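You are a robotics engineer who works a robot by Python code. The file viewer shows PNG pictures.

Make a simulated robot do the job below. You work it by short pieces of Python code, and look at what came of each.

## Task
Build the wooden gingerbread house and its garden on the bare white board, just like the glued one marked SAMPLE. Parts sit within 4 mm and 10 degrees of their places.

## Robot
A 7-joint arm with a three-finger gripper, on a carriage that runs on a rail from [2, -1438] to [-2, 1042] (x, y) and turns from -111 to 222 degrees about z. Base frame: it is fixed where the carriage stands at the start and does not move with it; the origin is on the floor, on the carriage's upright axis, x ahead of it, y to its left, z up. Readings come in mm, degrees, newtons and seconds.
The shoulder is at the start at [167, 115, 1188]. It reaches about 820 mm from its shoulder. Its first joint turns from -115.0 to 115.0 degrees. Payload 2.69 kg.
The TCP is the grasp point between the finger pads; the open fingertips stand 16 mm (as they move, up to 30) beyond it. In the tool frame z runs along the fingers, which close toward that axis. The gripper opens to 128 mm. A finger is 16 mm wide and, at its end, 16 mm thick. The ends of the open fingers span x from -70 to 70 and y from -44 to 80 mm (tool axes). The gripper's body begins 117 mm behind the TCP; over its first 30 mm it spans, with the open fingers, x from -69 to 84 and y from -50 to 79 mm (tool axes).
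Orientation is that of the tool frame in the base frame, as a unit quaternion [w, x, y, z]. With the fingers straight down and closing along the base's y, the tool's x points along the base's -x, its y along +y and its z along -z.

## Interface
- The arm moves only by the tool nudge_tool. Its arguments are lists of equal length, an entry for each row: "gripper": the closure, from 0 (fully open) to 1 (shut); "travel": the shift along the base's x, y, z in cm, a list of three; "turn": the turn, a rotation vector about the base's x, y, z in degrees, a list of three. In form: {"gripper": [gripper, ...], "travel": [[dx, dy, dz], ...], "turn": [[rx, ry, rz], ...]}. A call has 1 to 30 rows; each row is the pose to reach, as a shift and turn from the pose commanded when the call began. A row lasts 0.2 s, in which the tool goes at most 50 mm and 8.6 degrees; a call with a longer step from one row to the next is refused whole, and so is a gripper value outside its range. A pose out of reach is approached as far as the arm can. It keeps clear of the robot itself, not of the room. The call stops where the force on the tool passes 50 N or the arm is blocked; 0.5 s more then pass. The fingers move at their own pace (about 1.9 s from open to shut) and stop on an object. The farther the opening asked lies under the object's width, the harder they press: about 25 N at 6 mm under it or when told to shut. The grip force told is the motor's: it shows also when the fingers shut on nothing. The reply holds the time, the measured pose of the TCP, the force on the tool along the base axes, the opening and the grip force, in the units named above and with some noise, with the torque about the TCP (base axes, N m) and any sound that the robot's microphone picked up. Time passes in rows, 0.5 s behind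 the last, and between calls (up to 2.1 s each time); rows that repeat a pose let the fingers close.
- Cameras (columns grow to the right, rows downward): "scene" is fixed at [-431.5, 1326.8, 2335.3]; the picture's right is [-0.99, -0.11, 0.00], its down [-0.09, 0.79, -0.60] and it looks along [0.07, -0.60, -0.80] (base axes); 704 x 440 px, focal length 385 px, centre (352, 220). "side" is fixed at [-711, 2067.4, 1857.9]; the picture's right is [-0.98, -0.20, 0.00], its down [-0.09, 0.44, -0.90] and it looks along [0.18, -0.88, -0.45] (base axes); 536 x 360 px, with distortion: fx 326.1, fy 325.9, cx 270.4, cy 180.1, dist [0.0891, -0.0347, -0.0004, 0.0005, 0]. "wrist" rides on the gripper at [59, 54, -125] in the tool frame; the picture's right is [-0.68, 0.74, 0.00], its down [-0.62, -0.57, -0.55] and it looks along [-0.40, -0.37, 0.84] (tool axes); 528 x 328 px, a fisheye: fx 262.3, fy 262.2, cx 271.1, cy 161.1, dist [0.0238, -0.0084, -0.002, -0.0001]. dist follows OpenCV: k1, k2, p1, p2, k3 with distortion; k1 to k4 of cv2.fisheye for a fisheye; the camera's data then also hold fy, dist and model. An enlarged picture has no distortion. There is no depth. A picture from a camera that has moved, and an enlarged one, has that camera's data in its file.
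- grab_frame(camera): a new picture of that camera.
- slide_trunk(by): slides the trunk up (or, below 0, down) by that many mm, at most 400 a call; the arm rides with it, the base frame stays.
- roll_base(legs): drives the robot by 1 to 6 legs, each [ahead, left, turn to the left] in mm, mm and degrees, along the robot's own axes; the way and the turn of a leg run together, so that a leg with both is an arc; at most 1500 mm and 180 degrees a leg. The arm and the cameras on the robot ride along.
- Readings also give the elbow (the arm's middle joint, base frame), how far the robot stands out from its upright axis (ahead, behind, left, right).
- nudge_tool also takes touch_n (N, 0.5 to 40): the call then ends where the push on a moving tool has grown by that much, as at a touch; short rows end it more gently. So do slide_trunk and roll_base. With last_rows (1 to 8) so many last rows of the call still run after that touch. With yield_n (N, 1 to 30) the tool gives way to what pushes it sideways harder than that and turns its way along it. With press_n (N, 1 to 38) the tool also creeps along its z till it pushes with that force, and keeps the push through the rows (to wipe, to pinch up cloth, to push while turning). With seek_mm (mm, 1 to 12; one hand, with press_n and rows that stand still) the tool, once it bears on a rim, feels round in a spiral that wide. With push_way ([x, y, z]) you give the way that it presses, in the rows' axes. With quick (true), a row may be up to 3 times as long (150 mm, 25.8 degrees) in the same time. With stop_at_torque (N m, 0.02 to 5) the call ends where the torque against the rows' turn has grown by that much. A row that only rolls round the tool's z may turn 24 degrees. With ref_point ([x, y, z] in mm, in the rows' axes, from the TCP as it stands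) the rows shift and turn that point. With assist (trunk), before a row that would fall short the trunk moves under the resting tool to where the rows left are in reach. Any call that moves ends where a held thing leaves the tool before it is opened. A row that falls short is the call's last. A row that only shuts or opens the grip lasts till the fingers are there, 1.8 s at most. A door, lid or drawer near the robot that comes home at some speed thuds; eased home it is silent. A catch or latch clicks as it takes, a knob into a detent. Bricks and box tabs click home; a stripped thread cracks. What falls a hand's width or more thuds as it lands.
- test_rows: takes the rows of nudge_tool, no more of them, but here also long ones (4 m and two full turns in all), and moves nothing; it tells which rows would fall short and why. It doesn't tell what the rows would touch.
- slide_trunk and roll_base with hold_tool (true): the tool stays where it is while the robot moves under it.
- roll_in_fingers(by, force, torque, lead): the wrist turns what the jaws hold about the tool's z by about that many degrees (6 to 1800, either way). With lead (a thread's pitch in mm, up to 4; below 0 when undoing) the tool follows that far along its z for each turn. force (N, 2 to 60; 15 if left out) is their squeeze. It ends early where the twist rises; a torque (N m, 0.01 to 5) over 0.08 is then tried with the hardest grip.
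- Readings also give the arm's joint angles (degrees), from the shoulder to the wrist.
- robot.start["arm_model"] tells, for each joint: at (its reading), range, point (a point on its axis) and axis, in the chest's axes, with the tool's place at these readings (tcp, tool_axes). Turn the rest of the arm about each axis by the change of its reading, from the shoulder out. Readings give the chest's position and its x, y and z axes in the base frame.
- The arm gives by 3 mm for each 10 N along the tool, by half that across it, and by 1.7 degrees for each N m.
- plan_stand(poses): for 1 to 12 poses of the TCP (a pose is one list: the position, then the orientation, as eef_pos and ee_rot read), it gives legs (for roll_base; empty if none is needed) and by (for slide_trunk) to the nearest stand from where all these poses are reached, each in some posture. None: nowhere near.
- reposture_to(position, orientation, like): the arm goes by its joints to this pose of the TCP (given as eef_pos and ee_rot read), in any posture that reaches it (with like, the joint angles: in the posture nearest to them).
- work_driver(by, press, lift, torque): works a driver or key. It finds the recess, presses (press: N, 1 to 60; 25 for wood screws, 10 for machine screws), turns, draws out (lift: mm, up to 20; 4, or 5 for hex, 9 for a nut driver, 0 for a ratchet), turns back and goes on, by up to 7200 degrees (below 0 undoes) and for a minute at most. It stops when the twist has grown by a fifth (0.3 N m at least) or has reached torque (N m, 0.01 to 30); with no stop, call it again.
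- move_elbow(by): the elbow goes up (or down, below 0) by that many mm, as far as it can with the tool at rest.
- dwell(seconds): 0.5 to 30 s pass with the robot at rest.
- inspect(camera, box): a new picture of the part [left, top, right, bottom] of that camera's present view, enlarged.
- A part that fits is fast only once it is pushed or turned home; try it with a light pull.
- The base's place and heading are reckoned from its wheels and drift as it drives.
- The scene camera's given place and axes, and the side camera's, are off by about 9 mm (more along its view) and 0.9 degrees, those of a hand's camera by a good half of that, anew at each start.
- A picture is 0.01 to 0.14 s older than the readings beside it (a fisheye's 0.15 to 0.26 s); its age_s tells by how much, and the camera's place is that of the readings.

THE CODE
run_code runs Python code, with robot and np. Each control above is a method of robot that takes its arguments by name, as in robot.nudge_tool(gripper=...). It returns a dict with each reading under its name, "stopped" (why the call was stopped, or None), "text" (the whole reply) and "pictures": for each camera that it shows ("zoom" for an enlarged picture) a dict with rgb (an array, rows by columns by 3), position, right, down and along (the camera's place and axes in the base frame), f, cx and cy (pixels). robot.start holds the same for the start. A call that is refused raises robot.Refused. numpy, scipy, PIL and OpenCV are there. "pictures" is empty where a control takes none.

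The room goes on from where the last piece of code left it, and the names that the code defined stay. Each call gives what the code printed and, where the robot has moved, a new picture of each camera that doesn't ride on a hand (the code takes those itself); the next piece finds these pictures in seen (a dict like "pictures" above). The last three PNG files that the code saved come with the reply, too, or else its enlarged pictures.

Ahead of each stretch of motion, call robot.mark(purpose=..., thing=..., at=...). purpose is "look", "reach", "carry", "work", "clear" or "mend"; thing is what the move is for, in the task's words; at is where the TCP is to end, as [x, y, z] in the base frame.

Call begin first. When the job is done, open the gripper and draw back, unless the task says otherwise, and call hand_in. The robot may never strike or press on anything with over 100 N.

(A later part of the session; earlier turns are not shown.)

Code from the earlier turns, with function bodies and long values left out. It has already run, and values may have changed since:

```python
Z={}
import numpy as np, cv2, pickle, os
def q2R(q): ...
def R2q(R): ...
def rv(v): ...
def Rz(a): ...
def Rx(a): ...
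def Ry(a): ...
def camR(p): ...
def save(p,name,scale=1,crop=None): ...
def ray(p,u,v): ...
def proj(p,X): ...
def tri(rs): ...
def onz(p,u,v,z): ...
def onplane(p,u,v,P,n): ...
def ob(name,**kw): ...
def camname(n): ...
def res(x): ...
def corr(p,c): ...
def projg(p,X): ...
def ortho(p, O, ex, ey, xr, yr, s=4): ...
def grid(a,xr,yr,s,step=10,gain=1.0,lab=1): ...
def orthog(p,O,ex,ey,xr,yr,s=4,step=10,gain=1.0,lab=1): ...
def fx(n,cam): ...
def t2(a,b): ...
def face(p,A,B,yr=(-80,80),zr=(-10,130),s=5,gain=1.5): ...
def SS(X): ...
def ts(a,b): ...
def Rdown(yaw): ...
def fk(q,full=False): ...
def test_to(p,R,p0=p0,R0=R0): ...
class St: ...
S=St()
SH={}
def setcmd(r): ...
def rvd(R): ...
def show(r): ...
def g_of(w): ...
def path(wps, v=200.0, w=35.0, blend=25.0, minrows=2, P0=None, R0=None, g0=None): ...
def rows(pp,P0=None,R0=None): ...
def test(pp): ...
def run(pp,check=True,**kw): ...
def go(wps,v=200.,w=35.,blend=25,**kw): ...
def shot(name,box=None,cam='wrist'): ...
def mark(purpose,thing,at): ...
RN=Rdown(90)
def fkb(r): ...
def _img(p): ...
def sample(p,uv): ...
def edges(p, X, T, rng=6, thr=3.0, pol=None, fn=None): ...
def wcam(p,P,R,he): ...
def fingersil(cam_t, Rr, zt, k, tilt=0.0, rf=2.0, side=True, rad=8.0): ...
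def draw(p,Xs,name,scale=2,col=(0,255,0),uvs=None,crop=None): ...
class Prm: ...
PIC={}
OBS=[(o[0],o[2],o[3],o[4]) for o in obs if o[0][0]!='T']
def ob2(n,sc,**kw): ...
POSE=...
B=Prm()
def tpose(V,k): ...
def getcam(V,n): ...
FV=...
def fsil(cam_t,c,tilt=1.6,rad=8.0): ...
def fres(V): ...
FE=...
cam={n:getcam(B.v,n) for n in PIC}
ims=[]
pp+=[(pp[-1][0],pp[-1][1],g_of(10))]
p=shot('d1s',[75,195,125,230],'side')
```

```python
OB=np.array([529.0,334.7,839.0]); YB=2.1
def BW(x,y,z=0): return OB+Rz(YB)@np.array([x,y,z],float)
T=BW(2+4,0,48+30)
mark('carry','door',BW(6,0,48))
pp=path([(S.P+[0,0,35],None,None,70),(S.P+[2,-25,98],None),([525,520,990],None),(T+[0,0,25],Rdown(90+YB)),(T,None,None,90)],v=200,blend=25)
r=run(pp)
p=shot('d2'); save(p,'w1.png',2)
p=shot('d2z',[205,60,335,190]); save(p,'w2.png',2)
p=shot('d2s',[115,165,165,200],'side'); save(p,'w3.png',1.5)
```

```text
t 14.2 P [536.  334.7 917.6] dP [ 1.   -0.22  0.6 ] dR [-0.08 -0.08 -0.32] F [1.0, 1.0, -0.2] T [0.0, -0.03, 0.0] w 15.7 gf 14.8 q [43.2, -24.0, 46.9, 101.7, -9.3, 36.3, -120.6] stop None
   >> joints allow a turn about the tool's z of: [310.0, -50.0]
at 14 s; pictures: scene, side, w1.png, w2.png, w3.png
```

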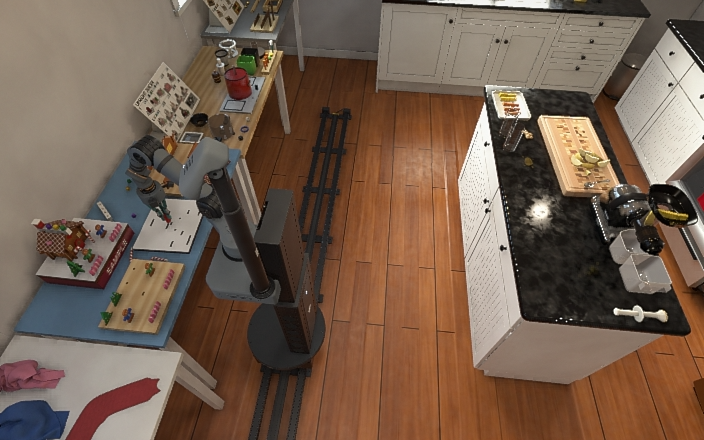

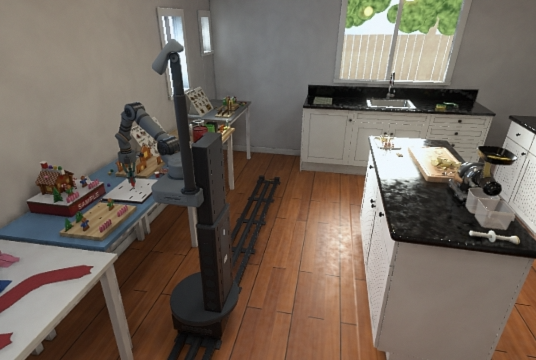

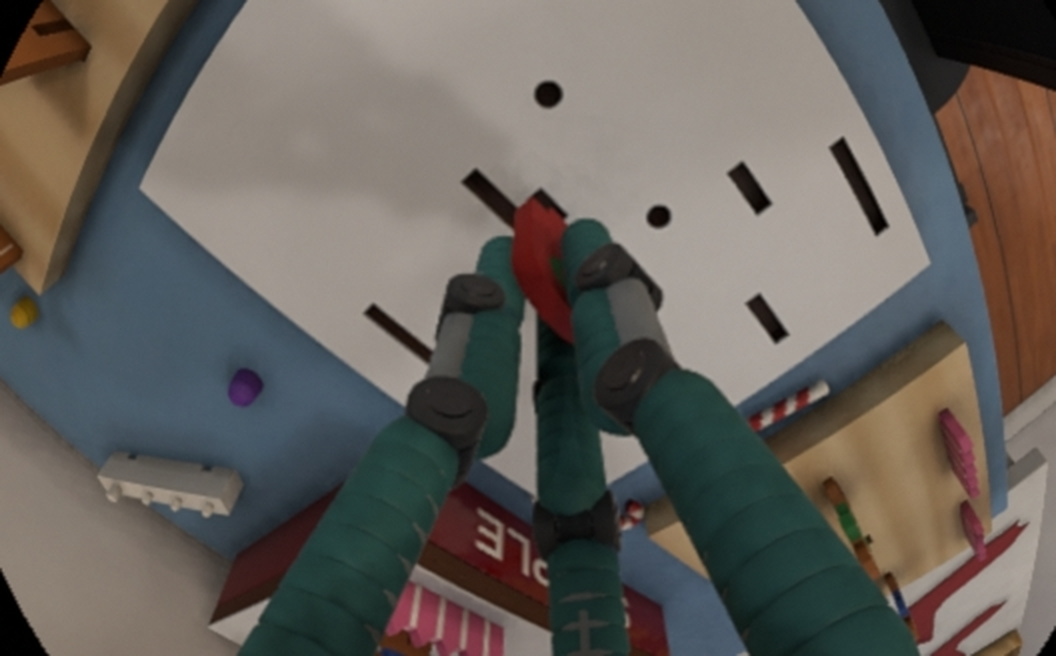

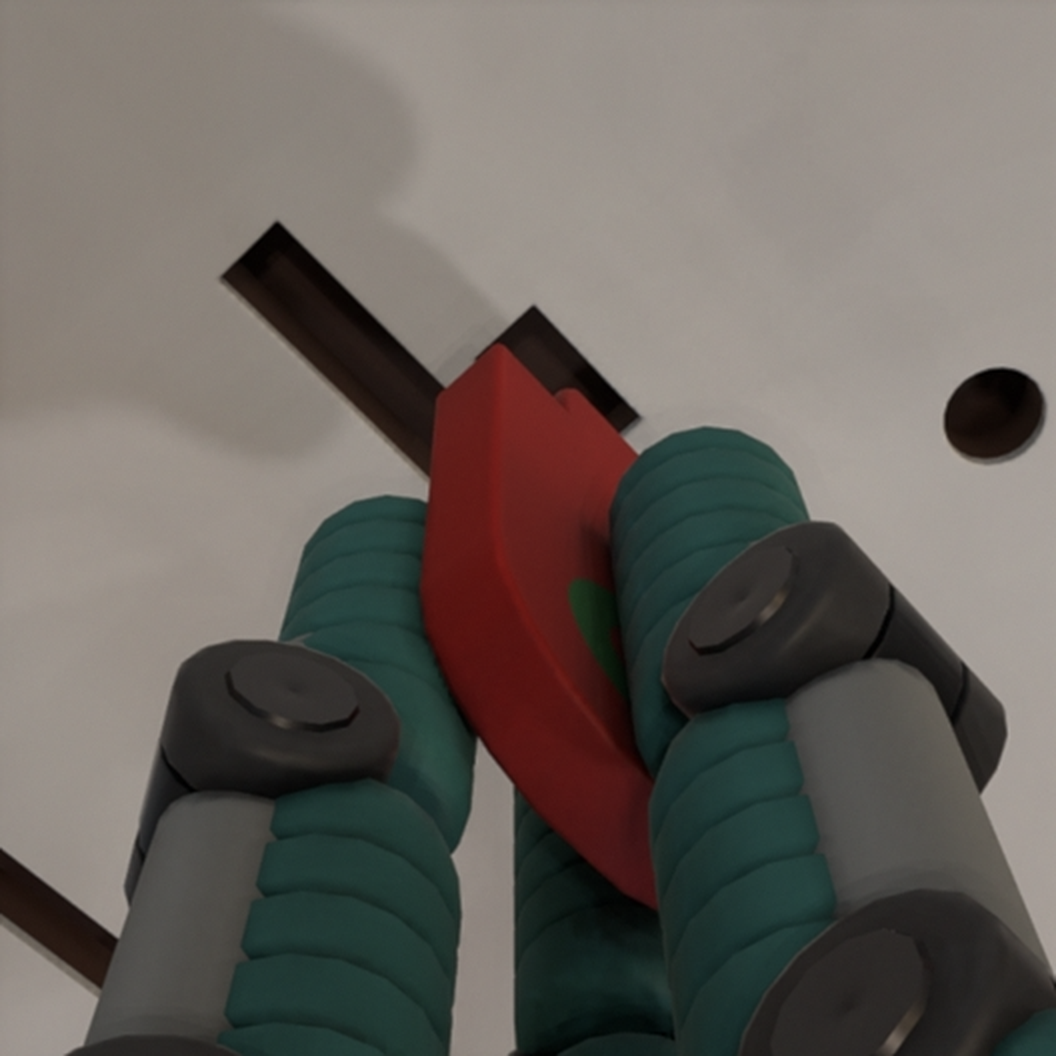

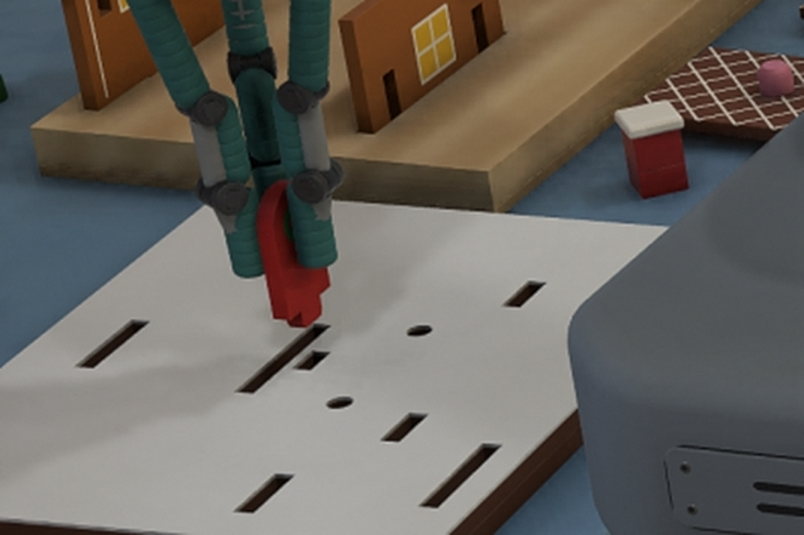

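```python
lib = r'''
SL={'back':[95,0,45],'front':[15,0,65],'door':[2,0,17],'green':[-68,50,25],'blue':[-58,-75,25],'tree':[-40,113,33],'fp':[-112,85,55],'fm':[-112,-85,55]}
HO={'hp':[-30,34],'hm':[-30,-34]}
def ztip(w):
    Rr=w/2+8.3; return -44.0+np.sqrt(73.5**2-(Rr-30.0)**2)
def capsules(w):
    Rr=w/2+8.6; zt=ztip(w); C=[]
    for a in np.radians([90,210,330]):
        e=np.array([np.cos(a),np.sin(a),0]); f=lambda r,z:e*r+[0,0,z]
        C+=[(f(Rr,zt-3),f(Rr+1,zt-36),9.5),(f(Rr+4,zt-40),f(Rr+6,zt-81),14.5),(f(Rr+6,zt-81),f(32,-125),12)]
    return C
def hidden(cpos,X,caps):
    d=X-cpos; L=np.linalg.norm(d,axis=1); d=d/L[:,None]; h=np.zeros(len(X),bool)
    for a,b,r in caps:
        for f in np.linspace(0,1,12):
            c=a+f*(b-a)-cpos; t=np.clip(d@c,0,L); h|=np.linalg.norm(c-d*t[:,None],axis=1)<r
    return h
def wcaps(P,R,w): return [(P+R@a,P+R@b,r) for a,b,r in capsules(w)]
def board_pts(V=None):
    X=[];T=[];N=[];ID=[]
    def seg(a,b,n,k,name):
        a=np.array(a,float);b=np.array(b,float)
        for f in (np.arange(k)+.5)/k*.8+.1: X.append(np.r_[a+f*(b-a),0]); T.append(np.r_[(b-a)/np.linalg.norm(b-a),0]); N.append(np.r_[n,0]); ID.append(name)
    sw=8.8 if V is None else V['sw'][0]; hr=5.4 if V is None else V['hr'][0]
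    for k in SL:
        x,y,L=SL[k] if V is None else V['s_'+k]; n=int(round(SL[k][2]/5))+1; h=sw/2
        seg((x-h,y-L/2),(x-h,y+L/2),(-1,0),n,k); seg((x+h,y-L/2),(x+h,y+L/2),(1,0),n,k); seg((x-h,y-L/2),(x+h,y-L/2),(0,-1),3,k); seg((x-h,y+L/2),(x+h,y+L/2),(0,1),3,k)
    for k in HO:
        x,y=HO[k] if V is None else V['h_'+k]
        for a in np.radians(np.arange(0,360,30)): e=np.array([np.cos(a),np.sin(a),0]); X.append(np.array([x,y,0])+hr*e); T.append(np.cross([0,0,1],e)); N.append(e); ID.append(k)
    seg((-130,-150),(130,-150),(0,1),16,'e'); seg((-130,150),(130,150),(0,-1),16,'e'); seg((-130,-150),(-130,150),(1,0),16,'e'); seg((130,-150),(130,150),(-1,0),16,'e')
    return np.array(X),np.array(T),np.array(N),np.array(ID)
def board_meas(c,bp,rng,caps=None,V=None,skip=()):
    X,T,N,ID=board_pts(V); R=Rz(bp[3]); X=bp[:3]+X@R.T; T=T@R.T; N=N@R.T
    ok,m,n=edges(c,X,T,rng=rng,thr=6,pol=[.6,.3,.1])
    out=projg(c,X+N)-projg(c,X); sg=np.sign((out*n).sum(1))[:,None]
    a=sample(c,m+2.5*sg*n); b=sample(c,m-2.5*sg*n)
    ok&=(a[:,0]>b[:,0]+20)&(np.ptp(a,axis=1)<0.13*a.max(1))&~np.isin(ID,list(skip))
    vis=((X-c['position'])*N).sum(1)<0
    Xv=X-N*0; 
    if caps is not None: ok&=~hidden(c['position'],X,caps)
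    return ok,m,n,vis
def wbox(c,X,pad=0):
    uv=projg(c,np.array(X)); lo=uv.min(0)-pad; hi=uv.max(0)+pad
    return [max(lo[0],0),max(lo[1],0),min(hi[0],528),min(hi[1],328)]
'''
open('lib6.py','w').write(lib); exec(lib)
print([ (w,round(ztip(w),1)) for w in (128,47,34,16,8)])
shot('d2R',[310,30,470,190]); shot('d2L',[60,50,250,200]); shot('d2T',[215,20,345,150]); shot('d2sc',[125,192,221,256],'scene'); shot('d2si',[100,165,180,215],'side')
POSE['p3']=(SH['d1']['Pc'],SH['d1']['Rc']); POSE['p4']=(S.P.copy(),S.R.copy())
B.add('p3',np.zeros(6),[.4,.4,.4,.12,.12,.12]); B.add('p4',np.zeros(6),[.5,.5,.5,.15,.15,.15])
for n in ['d2R','d2L','d2T','d2z']: PIC[n]=(SH[n],'p4')
PIC['d1']=(SH['d1'],'p3')
B.add('board',[529,334.7,839,2.1]); B.add('sw',8.8,.5); B.add('hr',5.4,.5)
for k in SL: B.add('s_'+k,SL[k],[.5,.5,1])
for k in HO: B.add('h_'+k,HO[k],.5)
OBS=[o for o in OBS if not (o[0],o[1]) in [('Bfp','a0z'),('Sfp','a0z'),('Gfp','t3'),('Sfp','s2')]]
BE=[]; fres0=fres
def fres(V):
    r=fres0(V); X=board_pts(V)[0]; X=V['board'][:3]+X@Rz(V['board'][3]).T
    for n,ok,m,nn,sg in BE: r+=list((((proj(getcam(V,n),X)-m)*nn).sum(1)/sg)[ok])
    r.append((V['zb'][0]-V['board'][2])/.1)
    return r
import time; t0=time.time()
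for it,rng in enumerate((14,4)):
    BE=[]
    for n in ['d2R','d2L','d2T','d2z','b_w','a0z','b_sc','b_si','a1L']:
        c=getcam(B.v,n); ps=PIC[n][1]; caps=wcaps(*tpose(B.v,ps),128 if ps in('p0','p1') else 34 if ps=='p2' else 16) if ps[0]=='p' else None
        ok,m,nn,vis=board_meas(c,B.v['board'],rng if n[0]=='d' else 2.5,caps,B.v,skip=['door'] if n[0]=='d' and it==0 else ())
        BE.append((n,ok,m,nn,1.0))
    B.solve(fres,loss='cauchy'); print(time.time()-t0,[(b[0],b[1].sum()) for b in BE])
for k in B.v:
    if k[0] not in 'F': print(k,B.v[k],B.sd[k])
X=board_pts(B.v)[0]; X=B.v['board'][:3]+X@Rz(B.v['board'][3]).T
for n,ok,m,nn,sg in BE: e=((proj(getcam(B.v,n),X)-m)*nn).sum(1)[ok]; print(n,np.median(np.abs(e)))
draw(getcam(B.v,'d2R'),[[x] for x in X],'d1.png',2,uvs=BE[0][2][BE[0][1]]);draw(getcam(B.v,'d2T'),[[x] for x in X],'d2.png',2,uvs=BE[2][2][BE[2][1]]);
```

```text
[(128, np.float64(16.1)), (47, np.float64(29.5)), (34, np.float64(29.3)), (16, np.float64(28.2)), (8, np.float64(27.3))]
62.72070503234863 [('d2R', np.int64(92)), ('d2L', np.int64(28)), ('d2T', np.int64(35)), ('d2z', np.int64(23)), ('b_w', np.int64(240)), ('a0z', np.int64(261)), ('b_sc', np.int64(280)), ('b_si', np.int64(273)), ('a1L', np.int64(7))]
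95.30361127853394 [('d2R', np.int64(98)), ('d2L', np.int64(35)), ('d2T', np.int64(47)), ('d2z', np.int64(35)), ('b_w', np.int64(240)), ('a0z', np.int64(261)), ('b_sc', np.int64(280)), ('b_si', np.int64(279)), ('a1L', np.int64(8))]
scene [-7.08 -4.87 -7.73 -0.64  0.94  0.28] [1.12 1.61 1.34 0.04 0.04 0.06]
side [-5.62 -3.86  2.32  0.27  0.76 -0.2 ] [1.68 1.35 1.61 0.03 0.05 0.04]
he [  57.62   49.68 -122.61    0.72    0.08    0.58] [0.39 0.44 0.57 0.07 0.08 0.09]
p0 [-0.73  1.3  -0.1  -0.18  0.02  0.31] [0.6  0.62 0.36 0.07 0.07 0.08]
p1 [ 0.61 -0.04  0.21 -0.07 -0.05 -0.07] [0.5  0.5  0.43 0.07 0.07 0.08]
p2 [ 0.27 -0.19 -0.63 -0.05  0.34 -0.15] [0.32 0.32 0.32 0.08 0.09 0.08]
zb [838.28] [0.6]
zg [845.35] [0.65]
f128 [ -0.72  72.17  15.43 -62.26 -36.13  16.16  62.21 -35.02  15.86] [0.36 0.37 0.58 0.53 0.45 0.71 0.35 0.42 0.58]
f34 [ -0.3   27.4   28.57 -21.22 -11.39  29.12  23.25 -13.    29.91] [0.35 0.37 0.63 0.36 0.37 0.64 0.35 0.4  0.64]
Bbm [665.07 189.43 838.28] [0.85 0.7  0.62]
Bbp [654.37 488.11 838.28] [0.61 0.56 0.62]
Bfm [406.64 180.21 838.27] [0.85 0.74 0.62]
Bfp [394.44 478.89 838.27] [0.63 0.53 0.62]
Bhm [502.16 298.96 838.29] [0.74 0.61 0.62]
Bhp [499.69 366.79 838.28] [0.67 0.57 0.62]
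Dm [504.89 686.03 845.36] [0.46 0.43 0.67]
Dp [504.7  719.   845.39] [0.45 0.44 0.67]
Gbm [624.91 545.05 845.34] [0.6  0.53 0.67]
Gbp [624.73 859.98 845.34] [0.59 0.53 0.67]
Gfm [390.79 545.08 845.34] [0.61 0.62 0.67]
Gfp [391.35 860.32 845.33] [0.56 0.49 0.66]
Gh1 [597.61 592.67 845.33] [0.56 0.5  0.67]
Gh2 [597.83 662.39 845.34] [0.51 0.47 0.67]
Sbp [956.82 688.27 898.11] [1.28 0.98 1.11]
Sfm [696.59 390.42 896.55] [1.3  1.25 1.27]
Sfp [696.54 691.61 896.86] [1828.86 1038.77 2361.4 ]
rad [7.88] [0.03]
p3 [0. 0. 0. 0. 0. 0.] [0.4  0.4  0.4  0.12 0.12 0.12]
p4 [-0.82  0.35  0.92  0.    0.    0.06] [0.42 0.37 0.34 0.09 0.1  0.09]
board [530.45 334.19 838.27   2.03] [0.61 0.46 0.6  0.08]
sw [8.18] [0.06]
hr [5.14] [0.04]
s_back [94.67 -0.07 44.4 ] [0.14 0.21 0.38]
s_front [15.01 -0.17 64.53] [0.1  0.18 0.33]
s_door [ 1.96 -0.23 16.58] [0.12 0.13 0.17]
s_green [-67.78  49.9   24.61] [0.12 0.16 0.26]
s_blue [-57.85 -75.    24.39] [0.19 0.25 0.46]
s_tree [-39.81 112.74  32.52] [0.13 0.17 0.3 ]
s_fp [-111.72   84.9    54.55] [0.1  0.18 0.27]
s_fm [-111.72  -85.06   54.26] [0.17 0.28 0.51]
h_hp [-29.85  33.7 ] [0.11 0.13]
h_hm [-29.79 -34.08] [0.13 0.14]
d2R 0.5604561643961323
d2L 0.18614816387488764
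d2T 0.3564570656619979
d2z 0.3078186126590338
b_w 0.48593087658682554
a0z 0.3510609709898622
b_sc 0.14611438051178688
b_si 0.3092937830201742
a1L 0.2231243422708744
at 14 s; pictures: d1.png, d2.png
```

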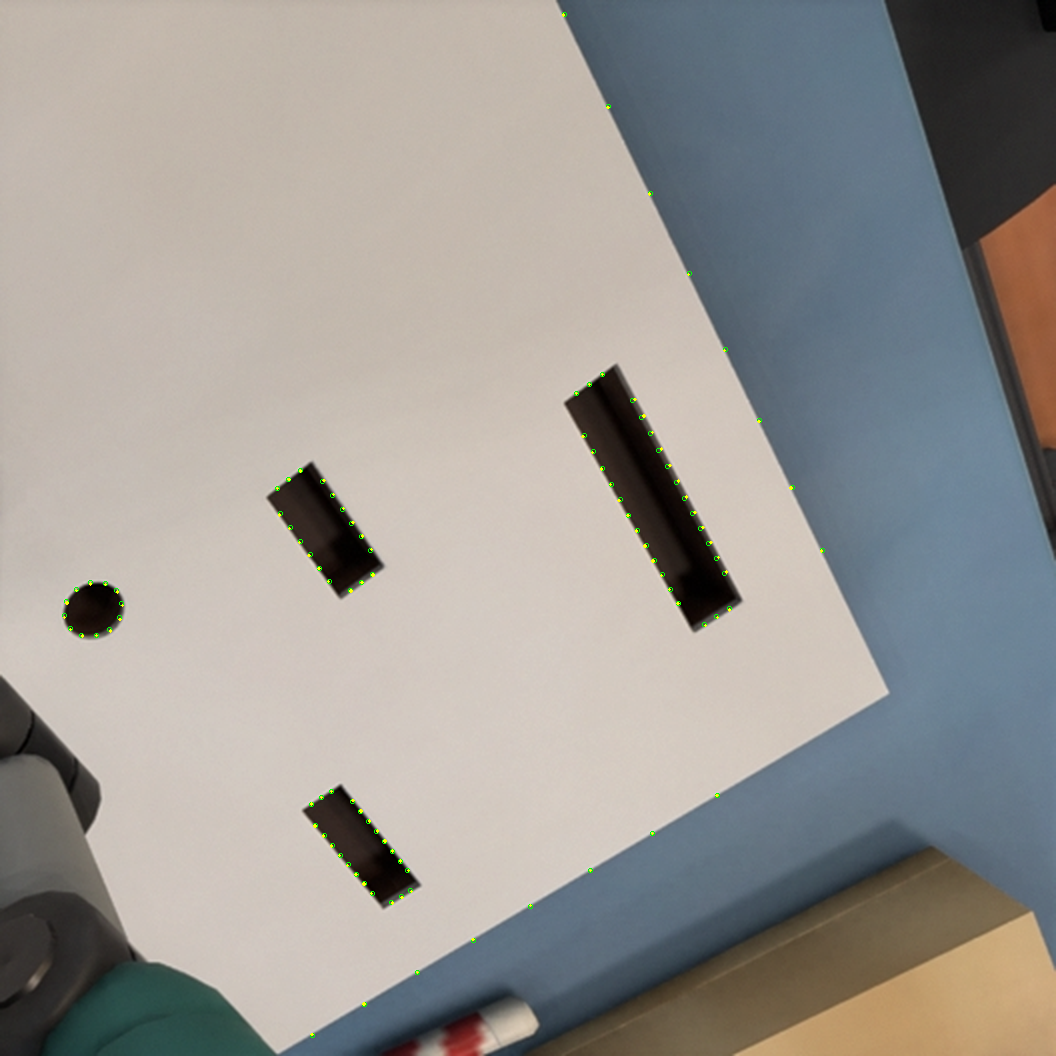

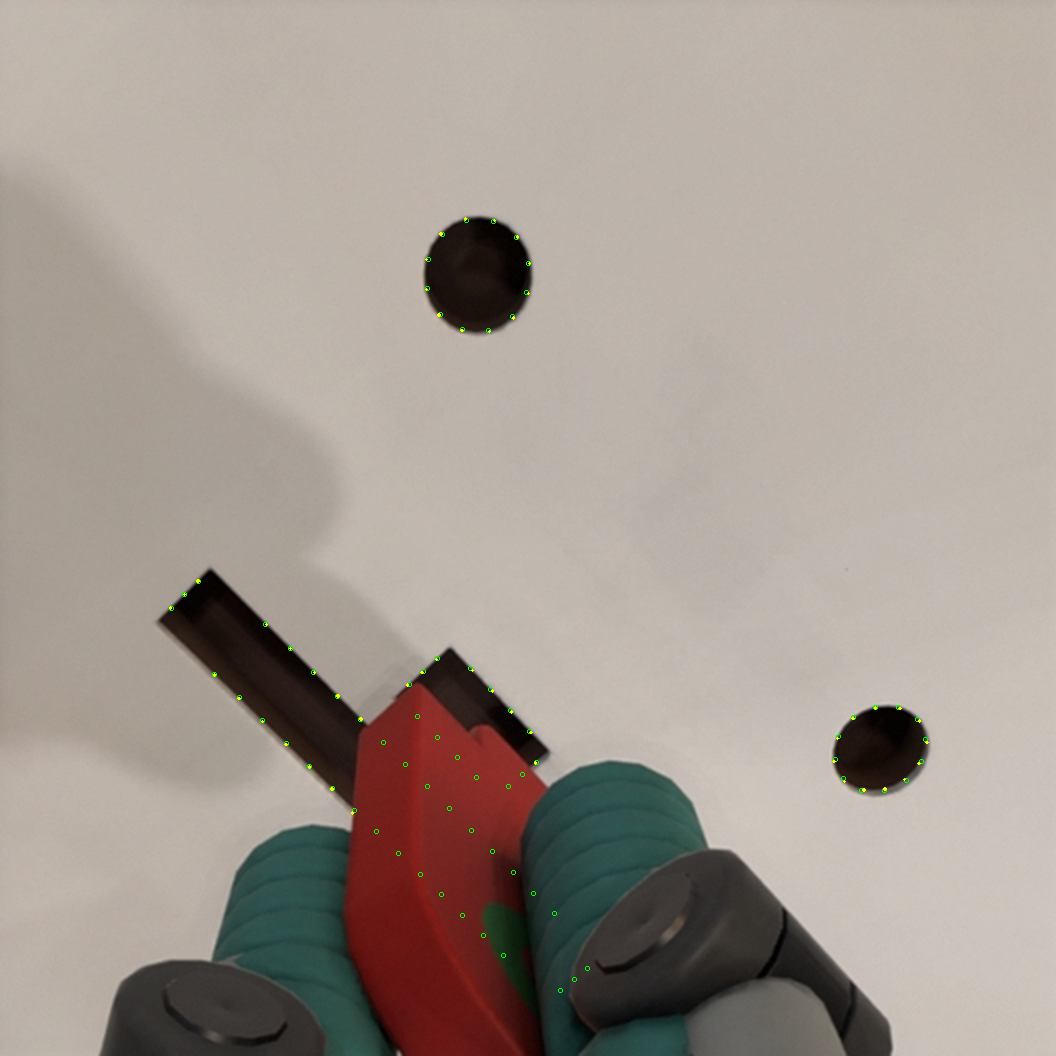

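```python
for k in ['sw','hr']+['s_'+k for k in SL]+['h_'+k for k in HO]+['Sfp']: B.v.pop(k); B.pr.pop(k,None)
OBS=[o for o in OBS if o[0]!='Sfp']
NOM={'sw':[9.0],'hr':[5.5]}; NOM.update({'s_'+k:SL[k] for k in SL}); NOM.update({'h_'+k:HO[k] for k in HO})
BX,BT,BN,BID=board_pts(NOM)
B.add('bias',[.5,.5,.3],[.5,.5,.3])
def board_res(c,bp,ok,m,nn,bias):
    R=Rz(bp[3]); X=bp[:3]+BX[ok]@R.T; N=BN[ok]@R.T
    vis=((X-c['position'])*N).sum(1)>0      # the side of the white coat shows here
    X=X-np.outer(vis,[0,0,bias[2]])
    uv=projg(c,X); sg=np.sign(((projg(c,X+N)-uv)*nn[ok]).sum(1))
    return ((uv-m[ok])*nn[ok]).sum(1)-sg*bias[0 if c.get('wr',True) else 1]
def fres(V):
    r=fres0(V)
    for n,ok,m,nn,sg in BE:
        c=getcam(V,n); c['wr']=PIC[n][1][0]=='p'; r+=list(board_res(c,V['board'],ok,m,nn,V['bias'])/sg)
    r.append((V['zb'][0]-V['board'][2])/.1)
    return r
BE=[]
for n in ['d2R','d2L','d2T','d2z','b_w','a0z','b_sc','b_si','a1L']:
    c=getcam(B.v,n); ps=PIC[n][1]; caps=wcaps(*tpose(B.v,ps),128 if ps in('p0','p1') else 34 if ps=='p2' else 16) if ps[0]=='p' else None
    ok,m,nn,vis=board_meas(c,B.v['board'],5 if n[0]=='d' else 2.5,caps,NOM); BE.append((n,ok,m,nn,0.7))
B.solve(fres,loss='cauchy')
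for k in ['scene','side','he','p0','p1','p2','p4','board','bias','zg','f34','Dm','Dp']: print(k,B.v[k],B.sd[k])
for n,ok,m,nn,sg in BE:
    c=getcam(B.v,n); c['wr']=PIC[n][1][0]=='p'; print(n,np.median(np.abs(board_res(c,B.v['board'],ok,m,nn,B.v['bias']))).round(2),end='; ')
HE=B.v['he'].copy(); BP=B.v['board'].copy(); ZG=B.v['zg'][0]; BIAS=B.v['bias'].copy()
# door corner in the tool frame: at the grasp, and now
c=wcam(SH['d1'],np.zeros(3),np.eye(3),HE); zt=894-ZG
print('\nat grasp',onz(c,496/2,84/2,zt),onz(c,436/2,138/2,zt),onz(c,559/2,143/2,zt))
c=wcam(SH['d2z'],np.zeros(3),np.eye(3),HE)
print('now',onz(c,499/2,342/2,zt),onz(c,437/2,395/2,zt),onz(c,553/2,396/2,zt),'tab',onz(c,574/2,390/2,zt+11),onz(c,637/2,454/2,zt+11))
save(SH['d2z'],'w1.png',5,crop=(200,140,340,250))
```

```text
scene [ -3.99  -3.58 -10.58  -0.59   0.89   0.33] [0.95 1.37 1.12 0.03 0.04 0.05]
side [-3.11 -0.97 -1.41  0.35  0.74 -0.15] [1.61 1.2  1.37 0.03 0.05 0.04]
he [  58.27   50.02 -123.1     0.65    0.07    0.57] [0.38 0.44 0.56 0.07 0.08 0.08]
p0 [-1.22  0.69 -0.08 -0.16 -0.01  0.31] [0.57 0.58 0.34 0.07 0.07 0.08]
p1 [ 0.32  0.44 -0.43 -0.07 -0.08 -0.07] [0.49 0.49 0.4  0.07 0.07 0.08]
p2 [ 0.52 -0.1  -0.46 -0.09  0.33 -0.16] [0.32 0.32 0.32 0.08 0.09 0.08]
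p4 [-0.84 -0.08  1.18  0.   -0.12  0.06] [0.41 0.35 0.31 0.08 0.08 0.08]
board [530.69 333.24 838.83   2.03] [0.59 0.43 0.59 0.06]
bias [0.56 0.48 0.25] [0.06 0.06 0.13]
zg [845.33] [0.64]
f34 [  0.    27.48  28.68 -20.96 -11.43  29.2   23.66 -13.06  29.98] [0.35 0.37 0.62 0.36 0.37 0.63 0.34 0.4  0.64]
Dm [505.19 685.7  845.34] [0.45 0.42 0.66]
Dp [505.   718.78 845.37] [0.45 0.43 0.66]
d2R 0.24; d2L 0.2; d2T 0.46; d2z 0.52; b_w 0.2; a0z 0.13; b_sc 0.12; b_si 0.12; a1L 0.13; 
at grasp [16.87  7.93 48.67] [16.96  0.73 48.67] [ 9.23  8.29 48.67]
now [16.88  8.16 48.67] [17.16  0.71 48.67] [ 9.94  8.25 48.67] tab [ 5.9   7.44 59.67] [-3.08  7.53 59.67]
at 14 s; pictures: w1.png
```

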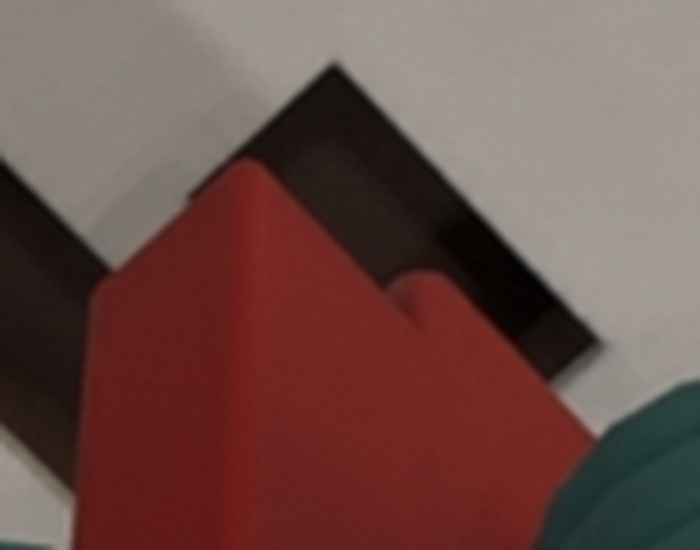

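```python
P4,R4=tpose(B.v,'p4')
def FX(p): return corr(p,B.v[p['cam']])
O=P4+R4@[0.35,8.3,48.67]
a=orthog(FX(SH['d2s']),O,R4[:,0],[0,0,1],(-30,30),(-20,30),10,5,1.5); b=orthog(FX(shot('d2c',[150,200,185,232],'scene')),O,R4[:,0],[0,0,1],(-30,30),(-20,30),10,5,1.5)
save(np.hstack([a,b]),'o1.png')
def BW(x,y,z=0): return BP[:3]+Rz(BP[3])@np.array([x,y,z],float)
base=P4+R4@[0.35,4.3,48.67]
print('base now',base,'slot',BW(2,0),'delta',BW(2,0)-base,'yaw',rvd(R4@Rdown(90+BP[3]).T))
```

```text
base now [529.97 334.33 869.5 ] slot [532.69 333.31 838.83] delta [  2.72  -1.03 -30.67] yaw [ 0.   -0.12  0.14]
at 14 s; pictures: o1.png
```

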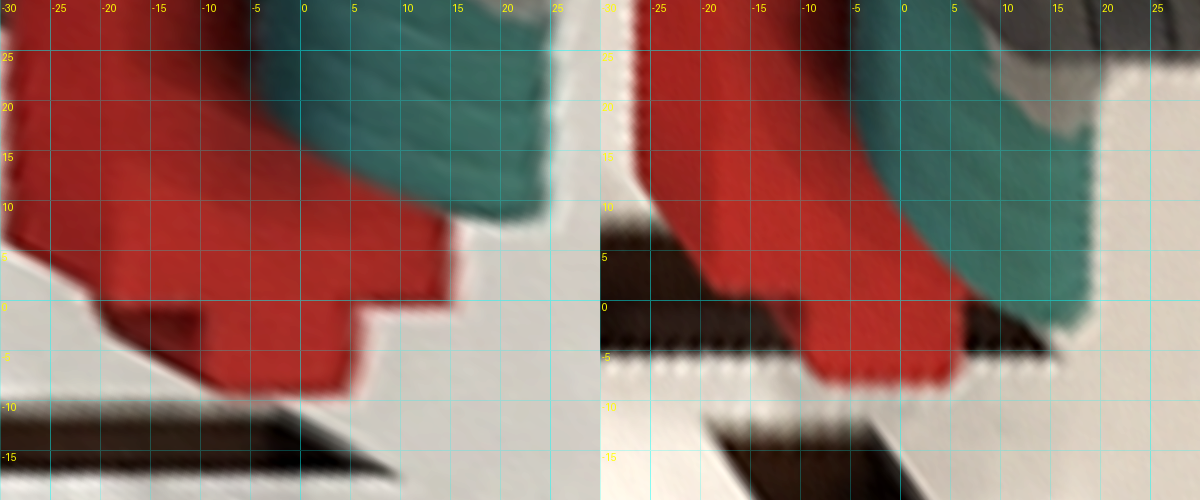

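```python
def slotpoly(k,bp=None):
    x,y,L=SL[k]; return [BW(x+a*4.5,y+b*L/2) for a,b in [(-1,-1),(1,-1),(1,1),(-1,1),(-1,-1)]]
door=[(17,38),(17,0),(8,0),(8,-7),(6.5,-9),(-6.5,-9),(-8,-7),(-8,0),(-17,0),(-17,38)]
def prism(poly,P,R,c,t=8): return [[P+R@[c[0]+x,c[1]+s*t/2,c[2]-z] for x,z in poly] for s in (1,-1)]
ims=[]
for n,box,cam in [('d2c2',[153,207,183,235],'scene'),('d2s2',[122,175,148,195],'side')]:
    p=FX(shot(n,box,cam)); c=projg(p,BW(2,0,15))[0]*2
    ims.append(draw(p,[slotpoly('door'),slotpoly('front')]+prism(door,P4,R4,[.35,4.3,48.67]),None,2,crop=(int(c[0]-350),int(c[1]-300),int(c[0]+350),int(c[1]+300))))
save(np.hstack(ims),'o1.png')
for r in S.log[2:]:
    p,R=fkb(r); print(p,rvd(R@RN.T))
```

```text
[ 510.42  131.73 -242.91] [ 0.06  0.21 -0.15]
[ 513.68  132.94 -313.25] [-0.   -0.07  0.41]
[ 538.59 -234.29 -290.11] [-0.03 -0.1   2.07]
at 14 s; pictures: o1.png
```

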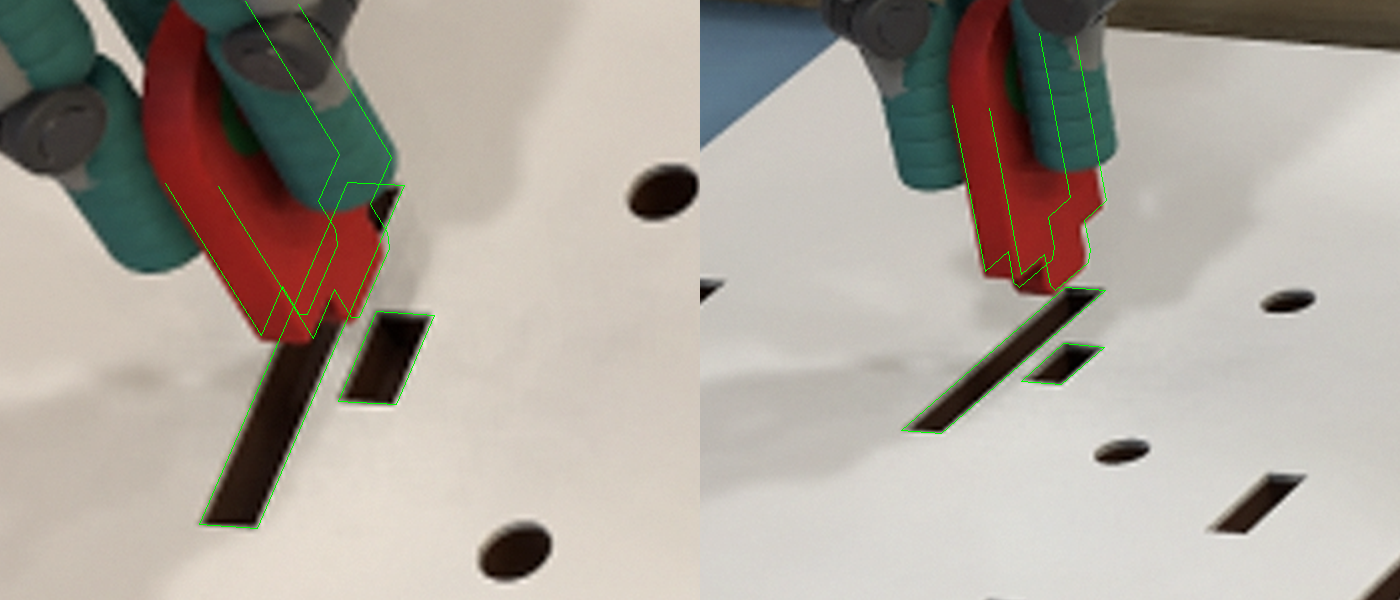

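```python
lib = r'''
def inpoly(poly,x,z):
    from matplotlib.path import Path
    return Path(poly).contains_points(np.c_[x,z])
def inpoly(poly,x,z):
    poly=np.array(poly,float); r=np.zeros(len(x),bool)
    for a,b in zip(poly,np.roll(poly,-1,0)):
        if a[1]!=b[1]: r^=((a[1]>z)!=(b[1]>z))&(x<a[0]+(z-a[1])*(b[0]-a[0])/(b[1]-a[1]))
    return r
def prism_hides(poly,t,cam,X):
    # part frame: x along, y through, z up
    d=cam-X; d=d/np.linalg.norm(d,axis=1)[:,None]; h=np.zeros(len(X),bool)
    for s in np.arange(0.8,160,0.8):
        Y=X+s*d; m=np.abs(Y[:,1])<t/2-.05
        if m.any(): h[m]|=inpoly(poly,Y[m,0],Y[m,2])
    return h
def prism_sil(poly,t,cam,step=2.5,bev=0.6,zmax=1e9):
    poly=np.array(poly,float); A=np.sum(poly[:,0]*np.roll(poly[:,1],-1)-poly[:,1]*np.roll(poly[:,0],-1)); poly=poly if A>0 else poly[::-1]
    X=[];T=[]; n=len(poly); NN=[]
    for i in range(n):
        e=poly[(i+1)%n]-poly[i]; e=e/np.linalg.norm(e); NN.append(np.array([e[1],0,-e[0]]))
    def add(a,b,n1,n2):
        L=np.linalg.norm(b-a); k=max(1,int((L-1.5)/step)); tt=(b-a)/L
        for f in (np.arange(k)+.5)/k:
            x=a+tt*(0.75+f*(L-1.5)) if L>2 else (a+b)/2; v=cam-x
            if (v@n1)*(v@n2)<0 and x[2]<zmax:
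                m=np.cross(tt,v); m/=np.linalg.norm(m); m*=np.sign(m@(n1+n2))
                X.append(x-bev*(n1+n2)/(1+n1@n2)+bev*m); T.append(tt)
    for i in range(n):
        a,b=poly[i],poly[(i+1)%n]
        for s in (1,-1): add(np.array([a[0],s*t/2,a[1]]),np.array([b[0],s*t/2,b[1]]),NN[i],np.array([0,s,0.]))
        if np.cross(NN[i-1],NN[i])[1]<0: add(np.array([a[0],-t/2,a[1]]),np.array([a[0],t/2,a[1]]),NN[i-1],NN[i])
    X=np.array(X);T=np.array(T); k=~prism_hides(poly,t,cam,X)
    d=X-cam; d/=np.linalg.norm(d,axis=1)[:,None]; k&=~prism_hides(poly,t,cam+0,X*0+cam) if False else k
    return X[k],T[k]
RPT=np.diag([-1.,1,-1])   # part frame (x along, y through, z up) in the tool frame of a plain grip
'''
open('lib7.py','w').write(lib); exec(lib)
arc=[(17*np.cos(a),38+17*np.sin(a)) for a in np.radians(np.arange(0,181,22.5))]
DOOR=[(-17,0),(-8,0),(-8,-7),(-6.5,-9),(6.5,-9),(8,-7),(8,0),(17,0)]+arc
PIC['d2c2']=(SH['d2c2'],'scene'); PIC['d2s2']=(SH['d2s2'],'side'); PIC['d1s']=(SH['d1s'],'side')
B.add('door',[.1,4,50,0,0,0],[2,2,3,2,2,2]); B.add('fsc',1.0*0,0.5)
B.add('f16',np.array([[16*np.cos(a),16*np.sin(a),28.2] for a in np.radians([90,210,330])]).ravel(),[2,2,2]*3)
B.pr['p3']=(np.zeros(6),np.array([.6,.6,.6,.15,.15,.15]))
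def getcam(V,n):
    p,c=PIC[n]; _img(p)
    if c in('scene','side'): return corr(p,V[c])
    q=wcam(p,*tpose(V,c),V['he']); q['f']=q['f']*(1+V['fsc'][0]/100); return q
def ppose(V,ps,key):
    P,R=tpose(V,ps); return P+R@V[key][:3],R@rv(V[key][3:])@RPT
PE=[]; fres1=fres
OBS=[o for o in OBS if not(o[0]=='Dm' and o[1]=='d1')]+[('Dm','d1',496/2,84/2)]
def fres(V):
    r=fres1(V)
    for n,ps,key,X,m,nn,sg in PE:
        P,R=ppose(V,ps,key); r+=list(((proj(getcam(V,n),P+X@R.T)-m)*nn).sum(1)/sg)
    return r
FE0=list(FE)
for rng in (5,3):
    PE=[]; FE=list(FE0)
    for n,ps in [('d2z','p4'),('d2c2','p4'),('d2s2','p4'),('d1','p3'),('d1s','p3')]:
        c=getcam(B.v,n); P,R=ppose(B.v,ps,'door'); X,T=prism_sil(DOOR,8,R.T@(c['position']-P),step=2,zmax=36)
        ok,m,nn=edges(c,P+X@R.T,T@R.T,rng=rng*(2 if n in('d2z','d1') else 1),pol=[.6,-.5,-.3],thr=3); ok&=~hidden(c['position'],P+X@R.T,wcaps(*tpose(B.v,ps),16)[::3])
        if ps=='p3': ok&=X[:,2]>-0.3
        PE.append((n,ps,'door',X[ok],m[ok],nn[ok],1.2))
        P,R=tpose(B.v,ps)
        for k in ([0,2] if n in('d2z','d1') else [0,1]):
            X,T=fsil(R.T@(c['position']-P),B.v['f16'][3*k:3*k+3],rad=B.v['rad'][0])
            ok,m,nn=edges(c,P+X@R.T,T@R.T,rng=rng*(3 if n in('d2z','d1') else 1.4),pol=[-.7,.5,.2],thr=2.5); FE.append((n,ps,'f16',k,ok,m,nn,1.5))
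    B.solve(fres,loss='cauchy',keys=['scene','side','he','p0','p1','p2','p3','p4','board','bias','zg','zb','f34','f16','f128','door','fsc']+([k for k in B.v if k[0] in 'BDFGS'] if rng==3 else []))
for k in ['scene','side','he','fsc','p0','p1','p2','p3','p4','board','bias','zg','f16','door','Dm','Dp']: print(k,B.v[k],B.sd[k])
ims=[]
for n in ['d2z','d2c2','d2s2']:
    c=getcam(B.v,n); P,R=ppose(B.v,'p4','door'); X,T=prism_sil(DOOR,8,R.T@(c['position']-P),step=1); o=projg(c,P+[0,0,5])[0]*2
    Pt,Rt=tpose(B.v,'p4'); XF=[Pt+fsil(Rt.T@(c['position']-Pt),B.v['f16'][3*k:3*k+3],rad=7.9)[0][:15]@Rt.T for k in range(3)]
    ims.append(draw(c,[[x] for x in P+X@R.T]+XF,None,2,crop=(int(o[0]-250),int(o[1]-250),int(o[0]+250),int(o[1]+250))))
save(np.hstack(ims),'o1.png')
BP=B.v['board'].copy(); P,R=ppose(B.v,'p4','door'); print(BW(2,0)-P,BW(2,0)-(P+R@[0,0,-9]),rvd(R@Rz(90+BP[3]).T))
```

```text
scene [ -4.67  -2.85 -11.14  -0.58   0.93   0.37] [0.93 1.45 1.11 0.03 0.04 0.05]
side [-4.43 -0.53 -2.63  0.36  0.79 -0.14] [1.53 1.17 1.33 0.03 0.05 0.04]
he [  58.3    50.19 -123.37    0.67    0.06    0.59] [0.38 0.43 0.55 0.07 0.07 0.08]
fsc [0.03] [0.12]
p0 [-1.51  0.94 -0.13 -0.17 -0.02  0.28] [0.55 0.6  0.33 0.07 0.07 0.08]
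p1 [ 0.58  0.68 -0.59 -0.09 -0.09 -0.1 ] [0.48 0.48 0.4  0.07 0.07 0.08]
p2 [ 0.59 -0.09 -0.61 -0.07  0.35 -0.16] [0.29 0.29 0.3  0.08 0.08 0.08]
p3 [-0.13 -0.5   0.95  0.01 -0.03  0.04] [0.31 0.31 0.33 0.15 0.14 0.15]
p4 [-0.89  0.1   0.97 -0.07 -0.04  0.06] [0.39 0.32 0.3  0.07 0.07 0.08]
board [530.33 333.2  838.83   1.98] [0.56 0.41 0.55 0.06]
bias [0.56 0.48 0.24] [0.06 0.06 0.13]
zg [845.31] [0.6]
f16 [ -0.32  15.33  28.73 -12.64  -7.34  28.57  12.99  -7.26  28.61] [0.32 0.34 0.52 0.49 0.47 0.62 0.52 0.73 1.78]
door [-0.07  4.21 49.4   0.58 -0.16  0.32] [0.33 0.35 0.52 0.37 0.38 0.32]
Dm [505.01 685.63 845.32] [0.41 0.39 0.61]
Dp [504.88 718.75 845.35] [0.42 0.41 0.61]
[  2.4   -1.59 -29.74] [  2.31  -1.61 -20.74] [ 0.11 -0.62 -0.14]
at 14 s; pictures: o1.png
```

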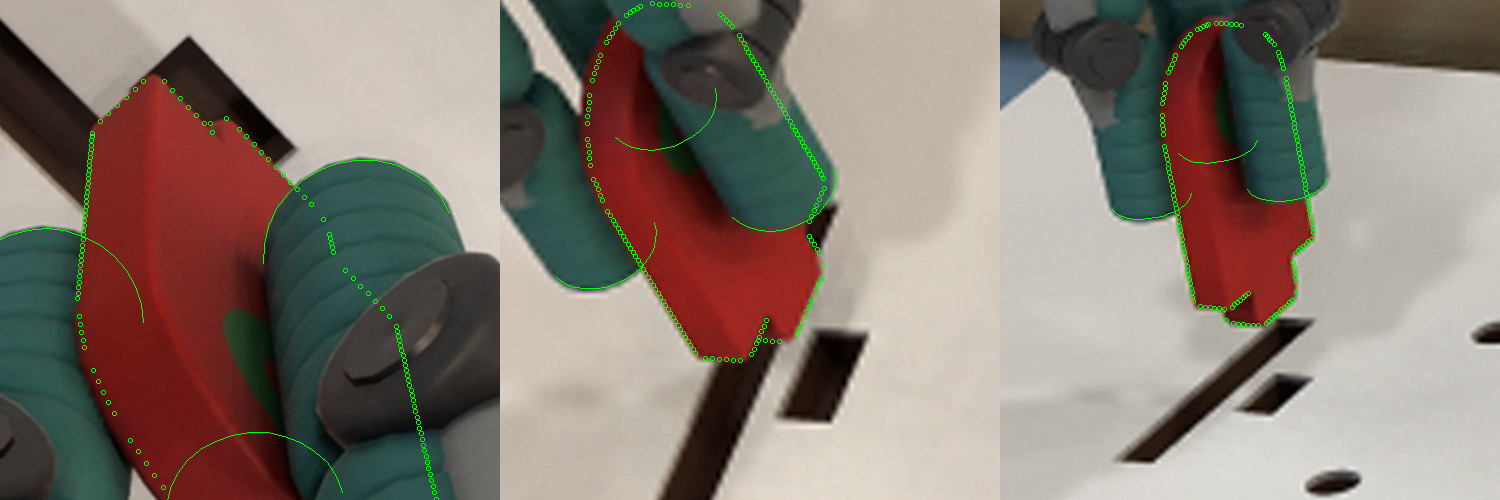

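```python
HE=B.v['he'].copy(); ZG=B.v['zg'][0]; BIAS=B.v['bias'].copy()
P0=S.P.copy()
def line(wps,step=4.0):
    # slow rows for fitting: short steps along straight pieces
    out=[]; P,R=S.P,S.R
    for a in wps:
        Q=np.array(a[0],float); Rq=a[1] if len(a)>1 and a[1] is not None else R; st=a[2] if len(a)>2 else step
        d=rvd(Rq@R.T); n=max(1,int(np.ceil(max(np.linalg.norm(Q-P)/st,np.linalg.norm(d)/3))))
        out+=[(P+(Q-P)*k/n,rv(d*k/n)@R,S.g) for k in range(1,n+1)]; P,R=Q,Rq
    return out
pp=line([(P0+[2.35,-1.6,-12],None,5),(P0+[2.35,-1.6,-18],None,4),(P0+[2.35,-1.6,-31.5],None,2.5)])
r=run(pp,touch_n=6)
print(np.array(r['eef_pos'])-P0)
p=shot('d3',[205,90,335,220]); q=shot('d3s',[122,175,148,195],'side')
save(np.hstack([p['rgb'],cv2.resize(q['rgb'],(792,528))]),'w1.png',1)
```

```text
t 16.7 P [538.1 334.2 888.7] dP [0.75 0.88 3.2 ] dR [-0.08 -0.08 -0.32] F [0.5, 0.2, 5.9] T [-0.01, 0.04, -0.01] w 15.7 gf 15.3 q [43.1, -23.7, 51.8, 100.3, -8.1, 32.2, -119.8] stop None
   >> joints allow a turn about the tool's z of: [310.0, -50.0]
[  3.1   -0.72 -28.3 ]
at 17 s; pictures: scene, side, w1.png
```

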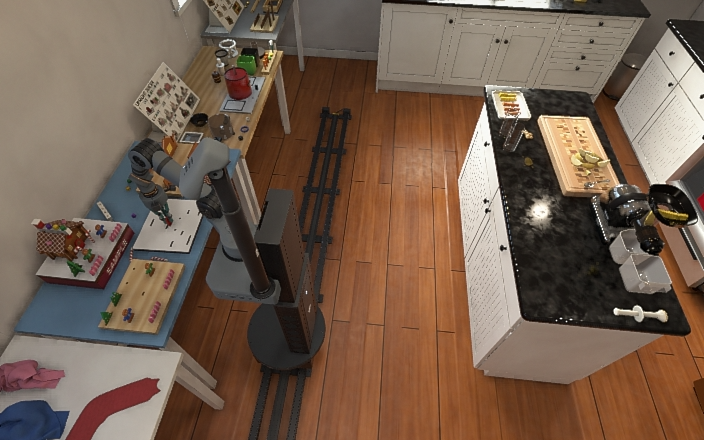

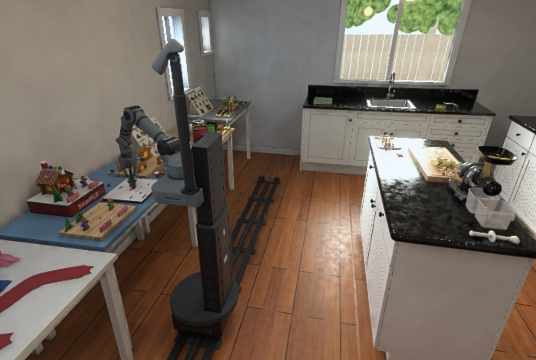

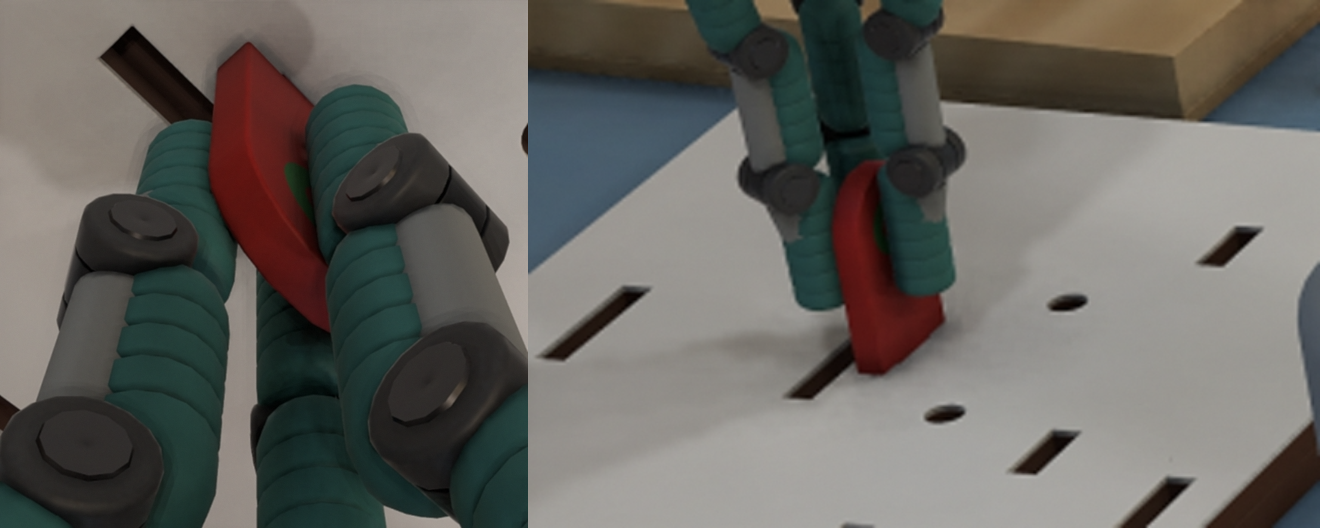

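```python
lib = r'''
def locate(shots,P,R,w,rngs=(12,4),sd=(1.2,1.2,1.2,.3,.3,.3),caps=None,skip=()):
    # true tool pose from the board's slots
    L=Prm(); L.add('p',np.zeros(6),sd); ps=[SH[s] for s in shots]
    def cam(V,p): return wcam(p,P+V['p'][:3],rv(V['p'][3:])@R,HE)
    for rng in rngs:
        M=[]
        for p in ps:
            c=cam(L.v,p); cp=wcaps(P+L.v['p'][:3],R,w)+(caps or []); ok,m,nn,_=board_meas(c,BP,max(3,rng*c['f']/900),cp,NOM,skip); M.append((p,ok,m,nn))
        L.solve(lambda V:np.concatenate([board_res(cam(V,p),BP,ok,m,nn,BIAS)/(.4+p['f']/3000) for p,ok,m,nn in M]),loss='cauchy')
    print('locate',L.v['p'],'sd',L.sd['p'],'n',[int(m[1].sum()) for m in M],'med',np.median(np.abs(L.r)).round(2))
    return P+L.v['p'][:3],rv(L.v['p'][3:])@R
def FX(p): return corr(p,B.v[p['cam']])
'''
open('lib8.py','w').write(lib); exec(lib)
shot('d3R',[340,110,490,260]); shot('d3T',[215,10,400,170]); shot('d3L',[20,80,240,280])
Pn,Rn=locate(['d3R','d3T','d3L'],S.P+[-.9,0,2.7],S.R,16,skip=['door'])
ZTAB=BP[2]-18
cs=[getcam(B.v,'a1L'),wcam(SH['d3R'],Pn,Rn,HE),corr(Z['t1'],B.v['scene'])]
save(np.hstack([orthog(q,[0,0,ZTAB+5],[0,-1,0],[1,0,0],(-570,-460),(460,710),4.5,10,1.5,1) for q in cs]),'o2.png')
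```

```text
locate [-0.25  0.06 -0.64  0.12 -0.35  0.03] sd [0.06 0.06 0.05 0.05 0.05 0.02] n [80, 67, 26] med 0.39
at 17 s; pictures: o2.png
```

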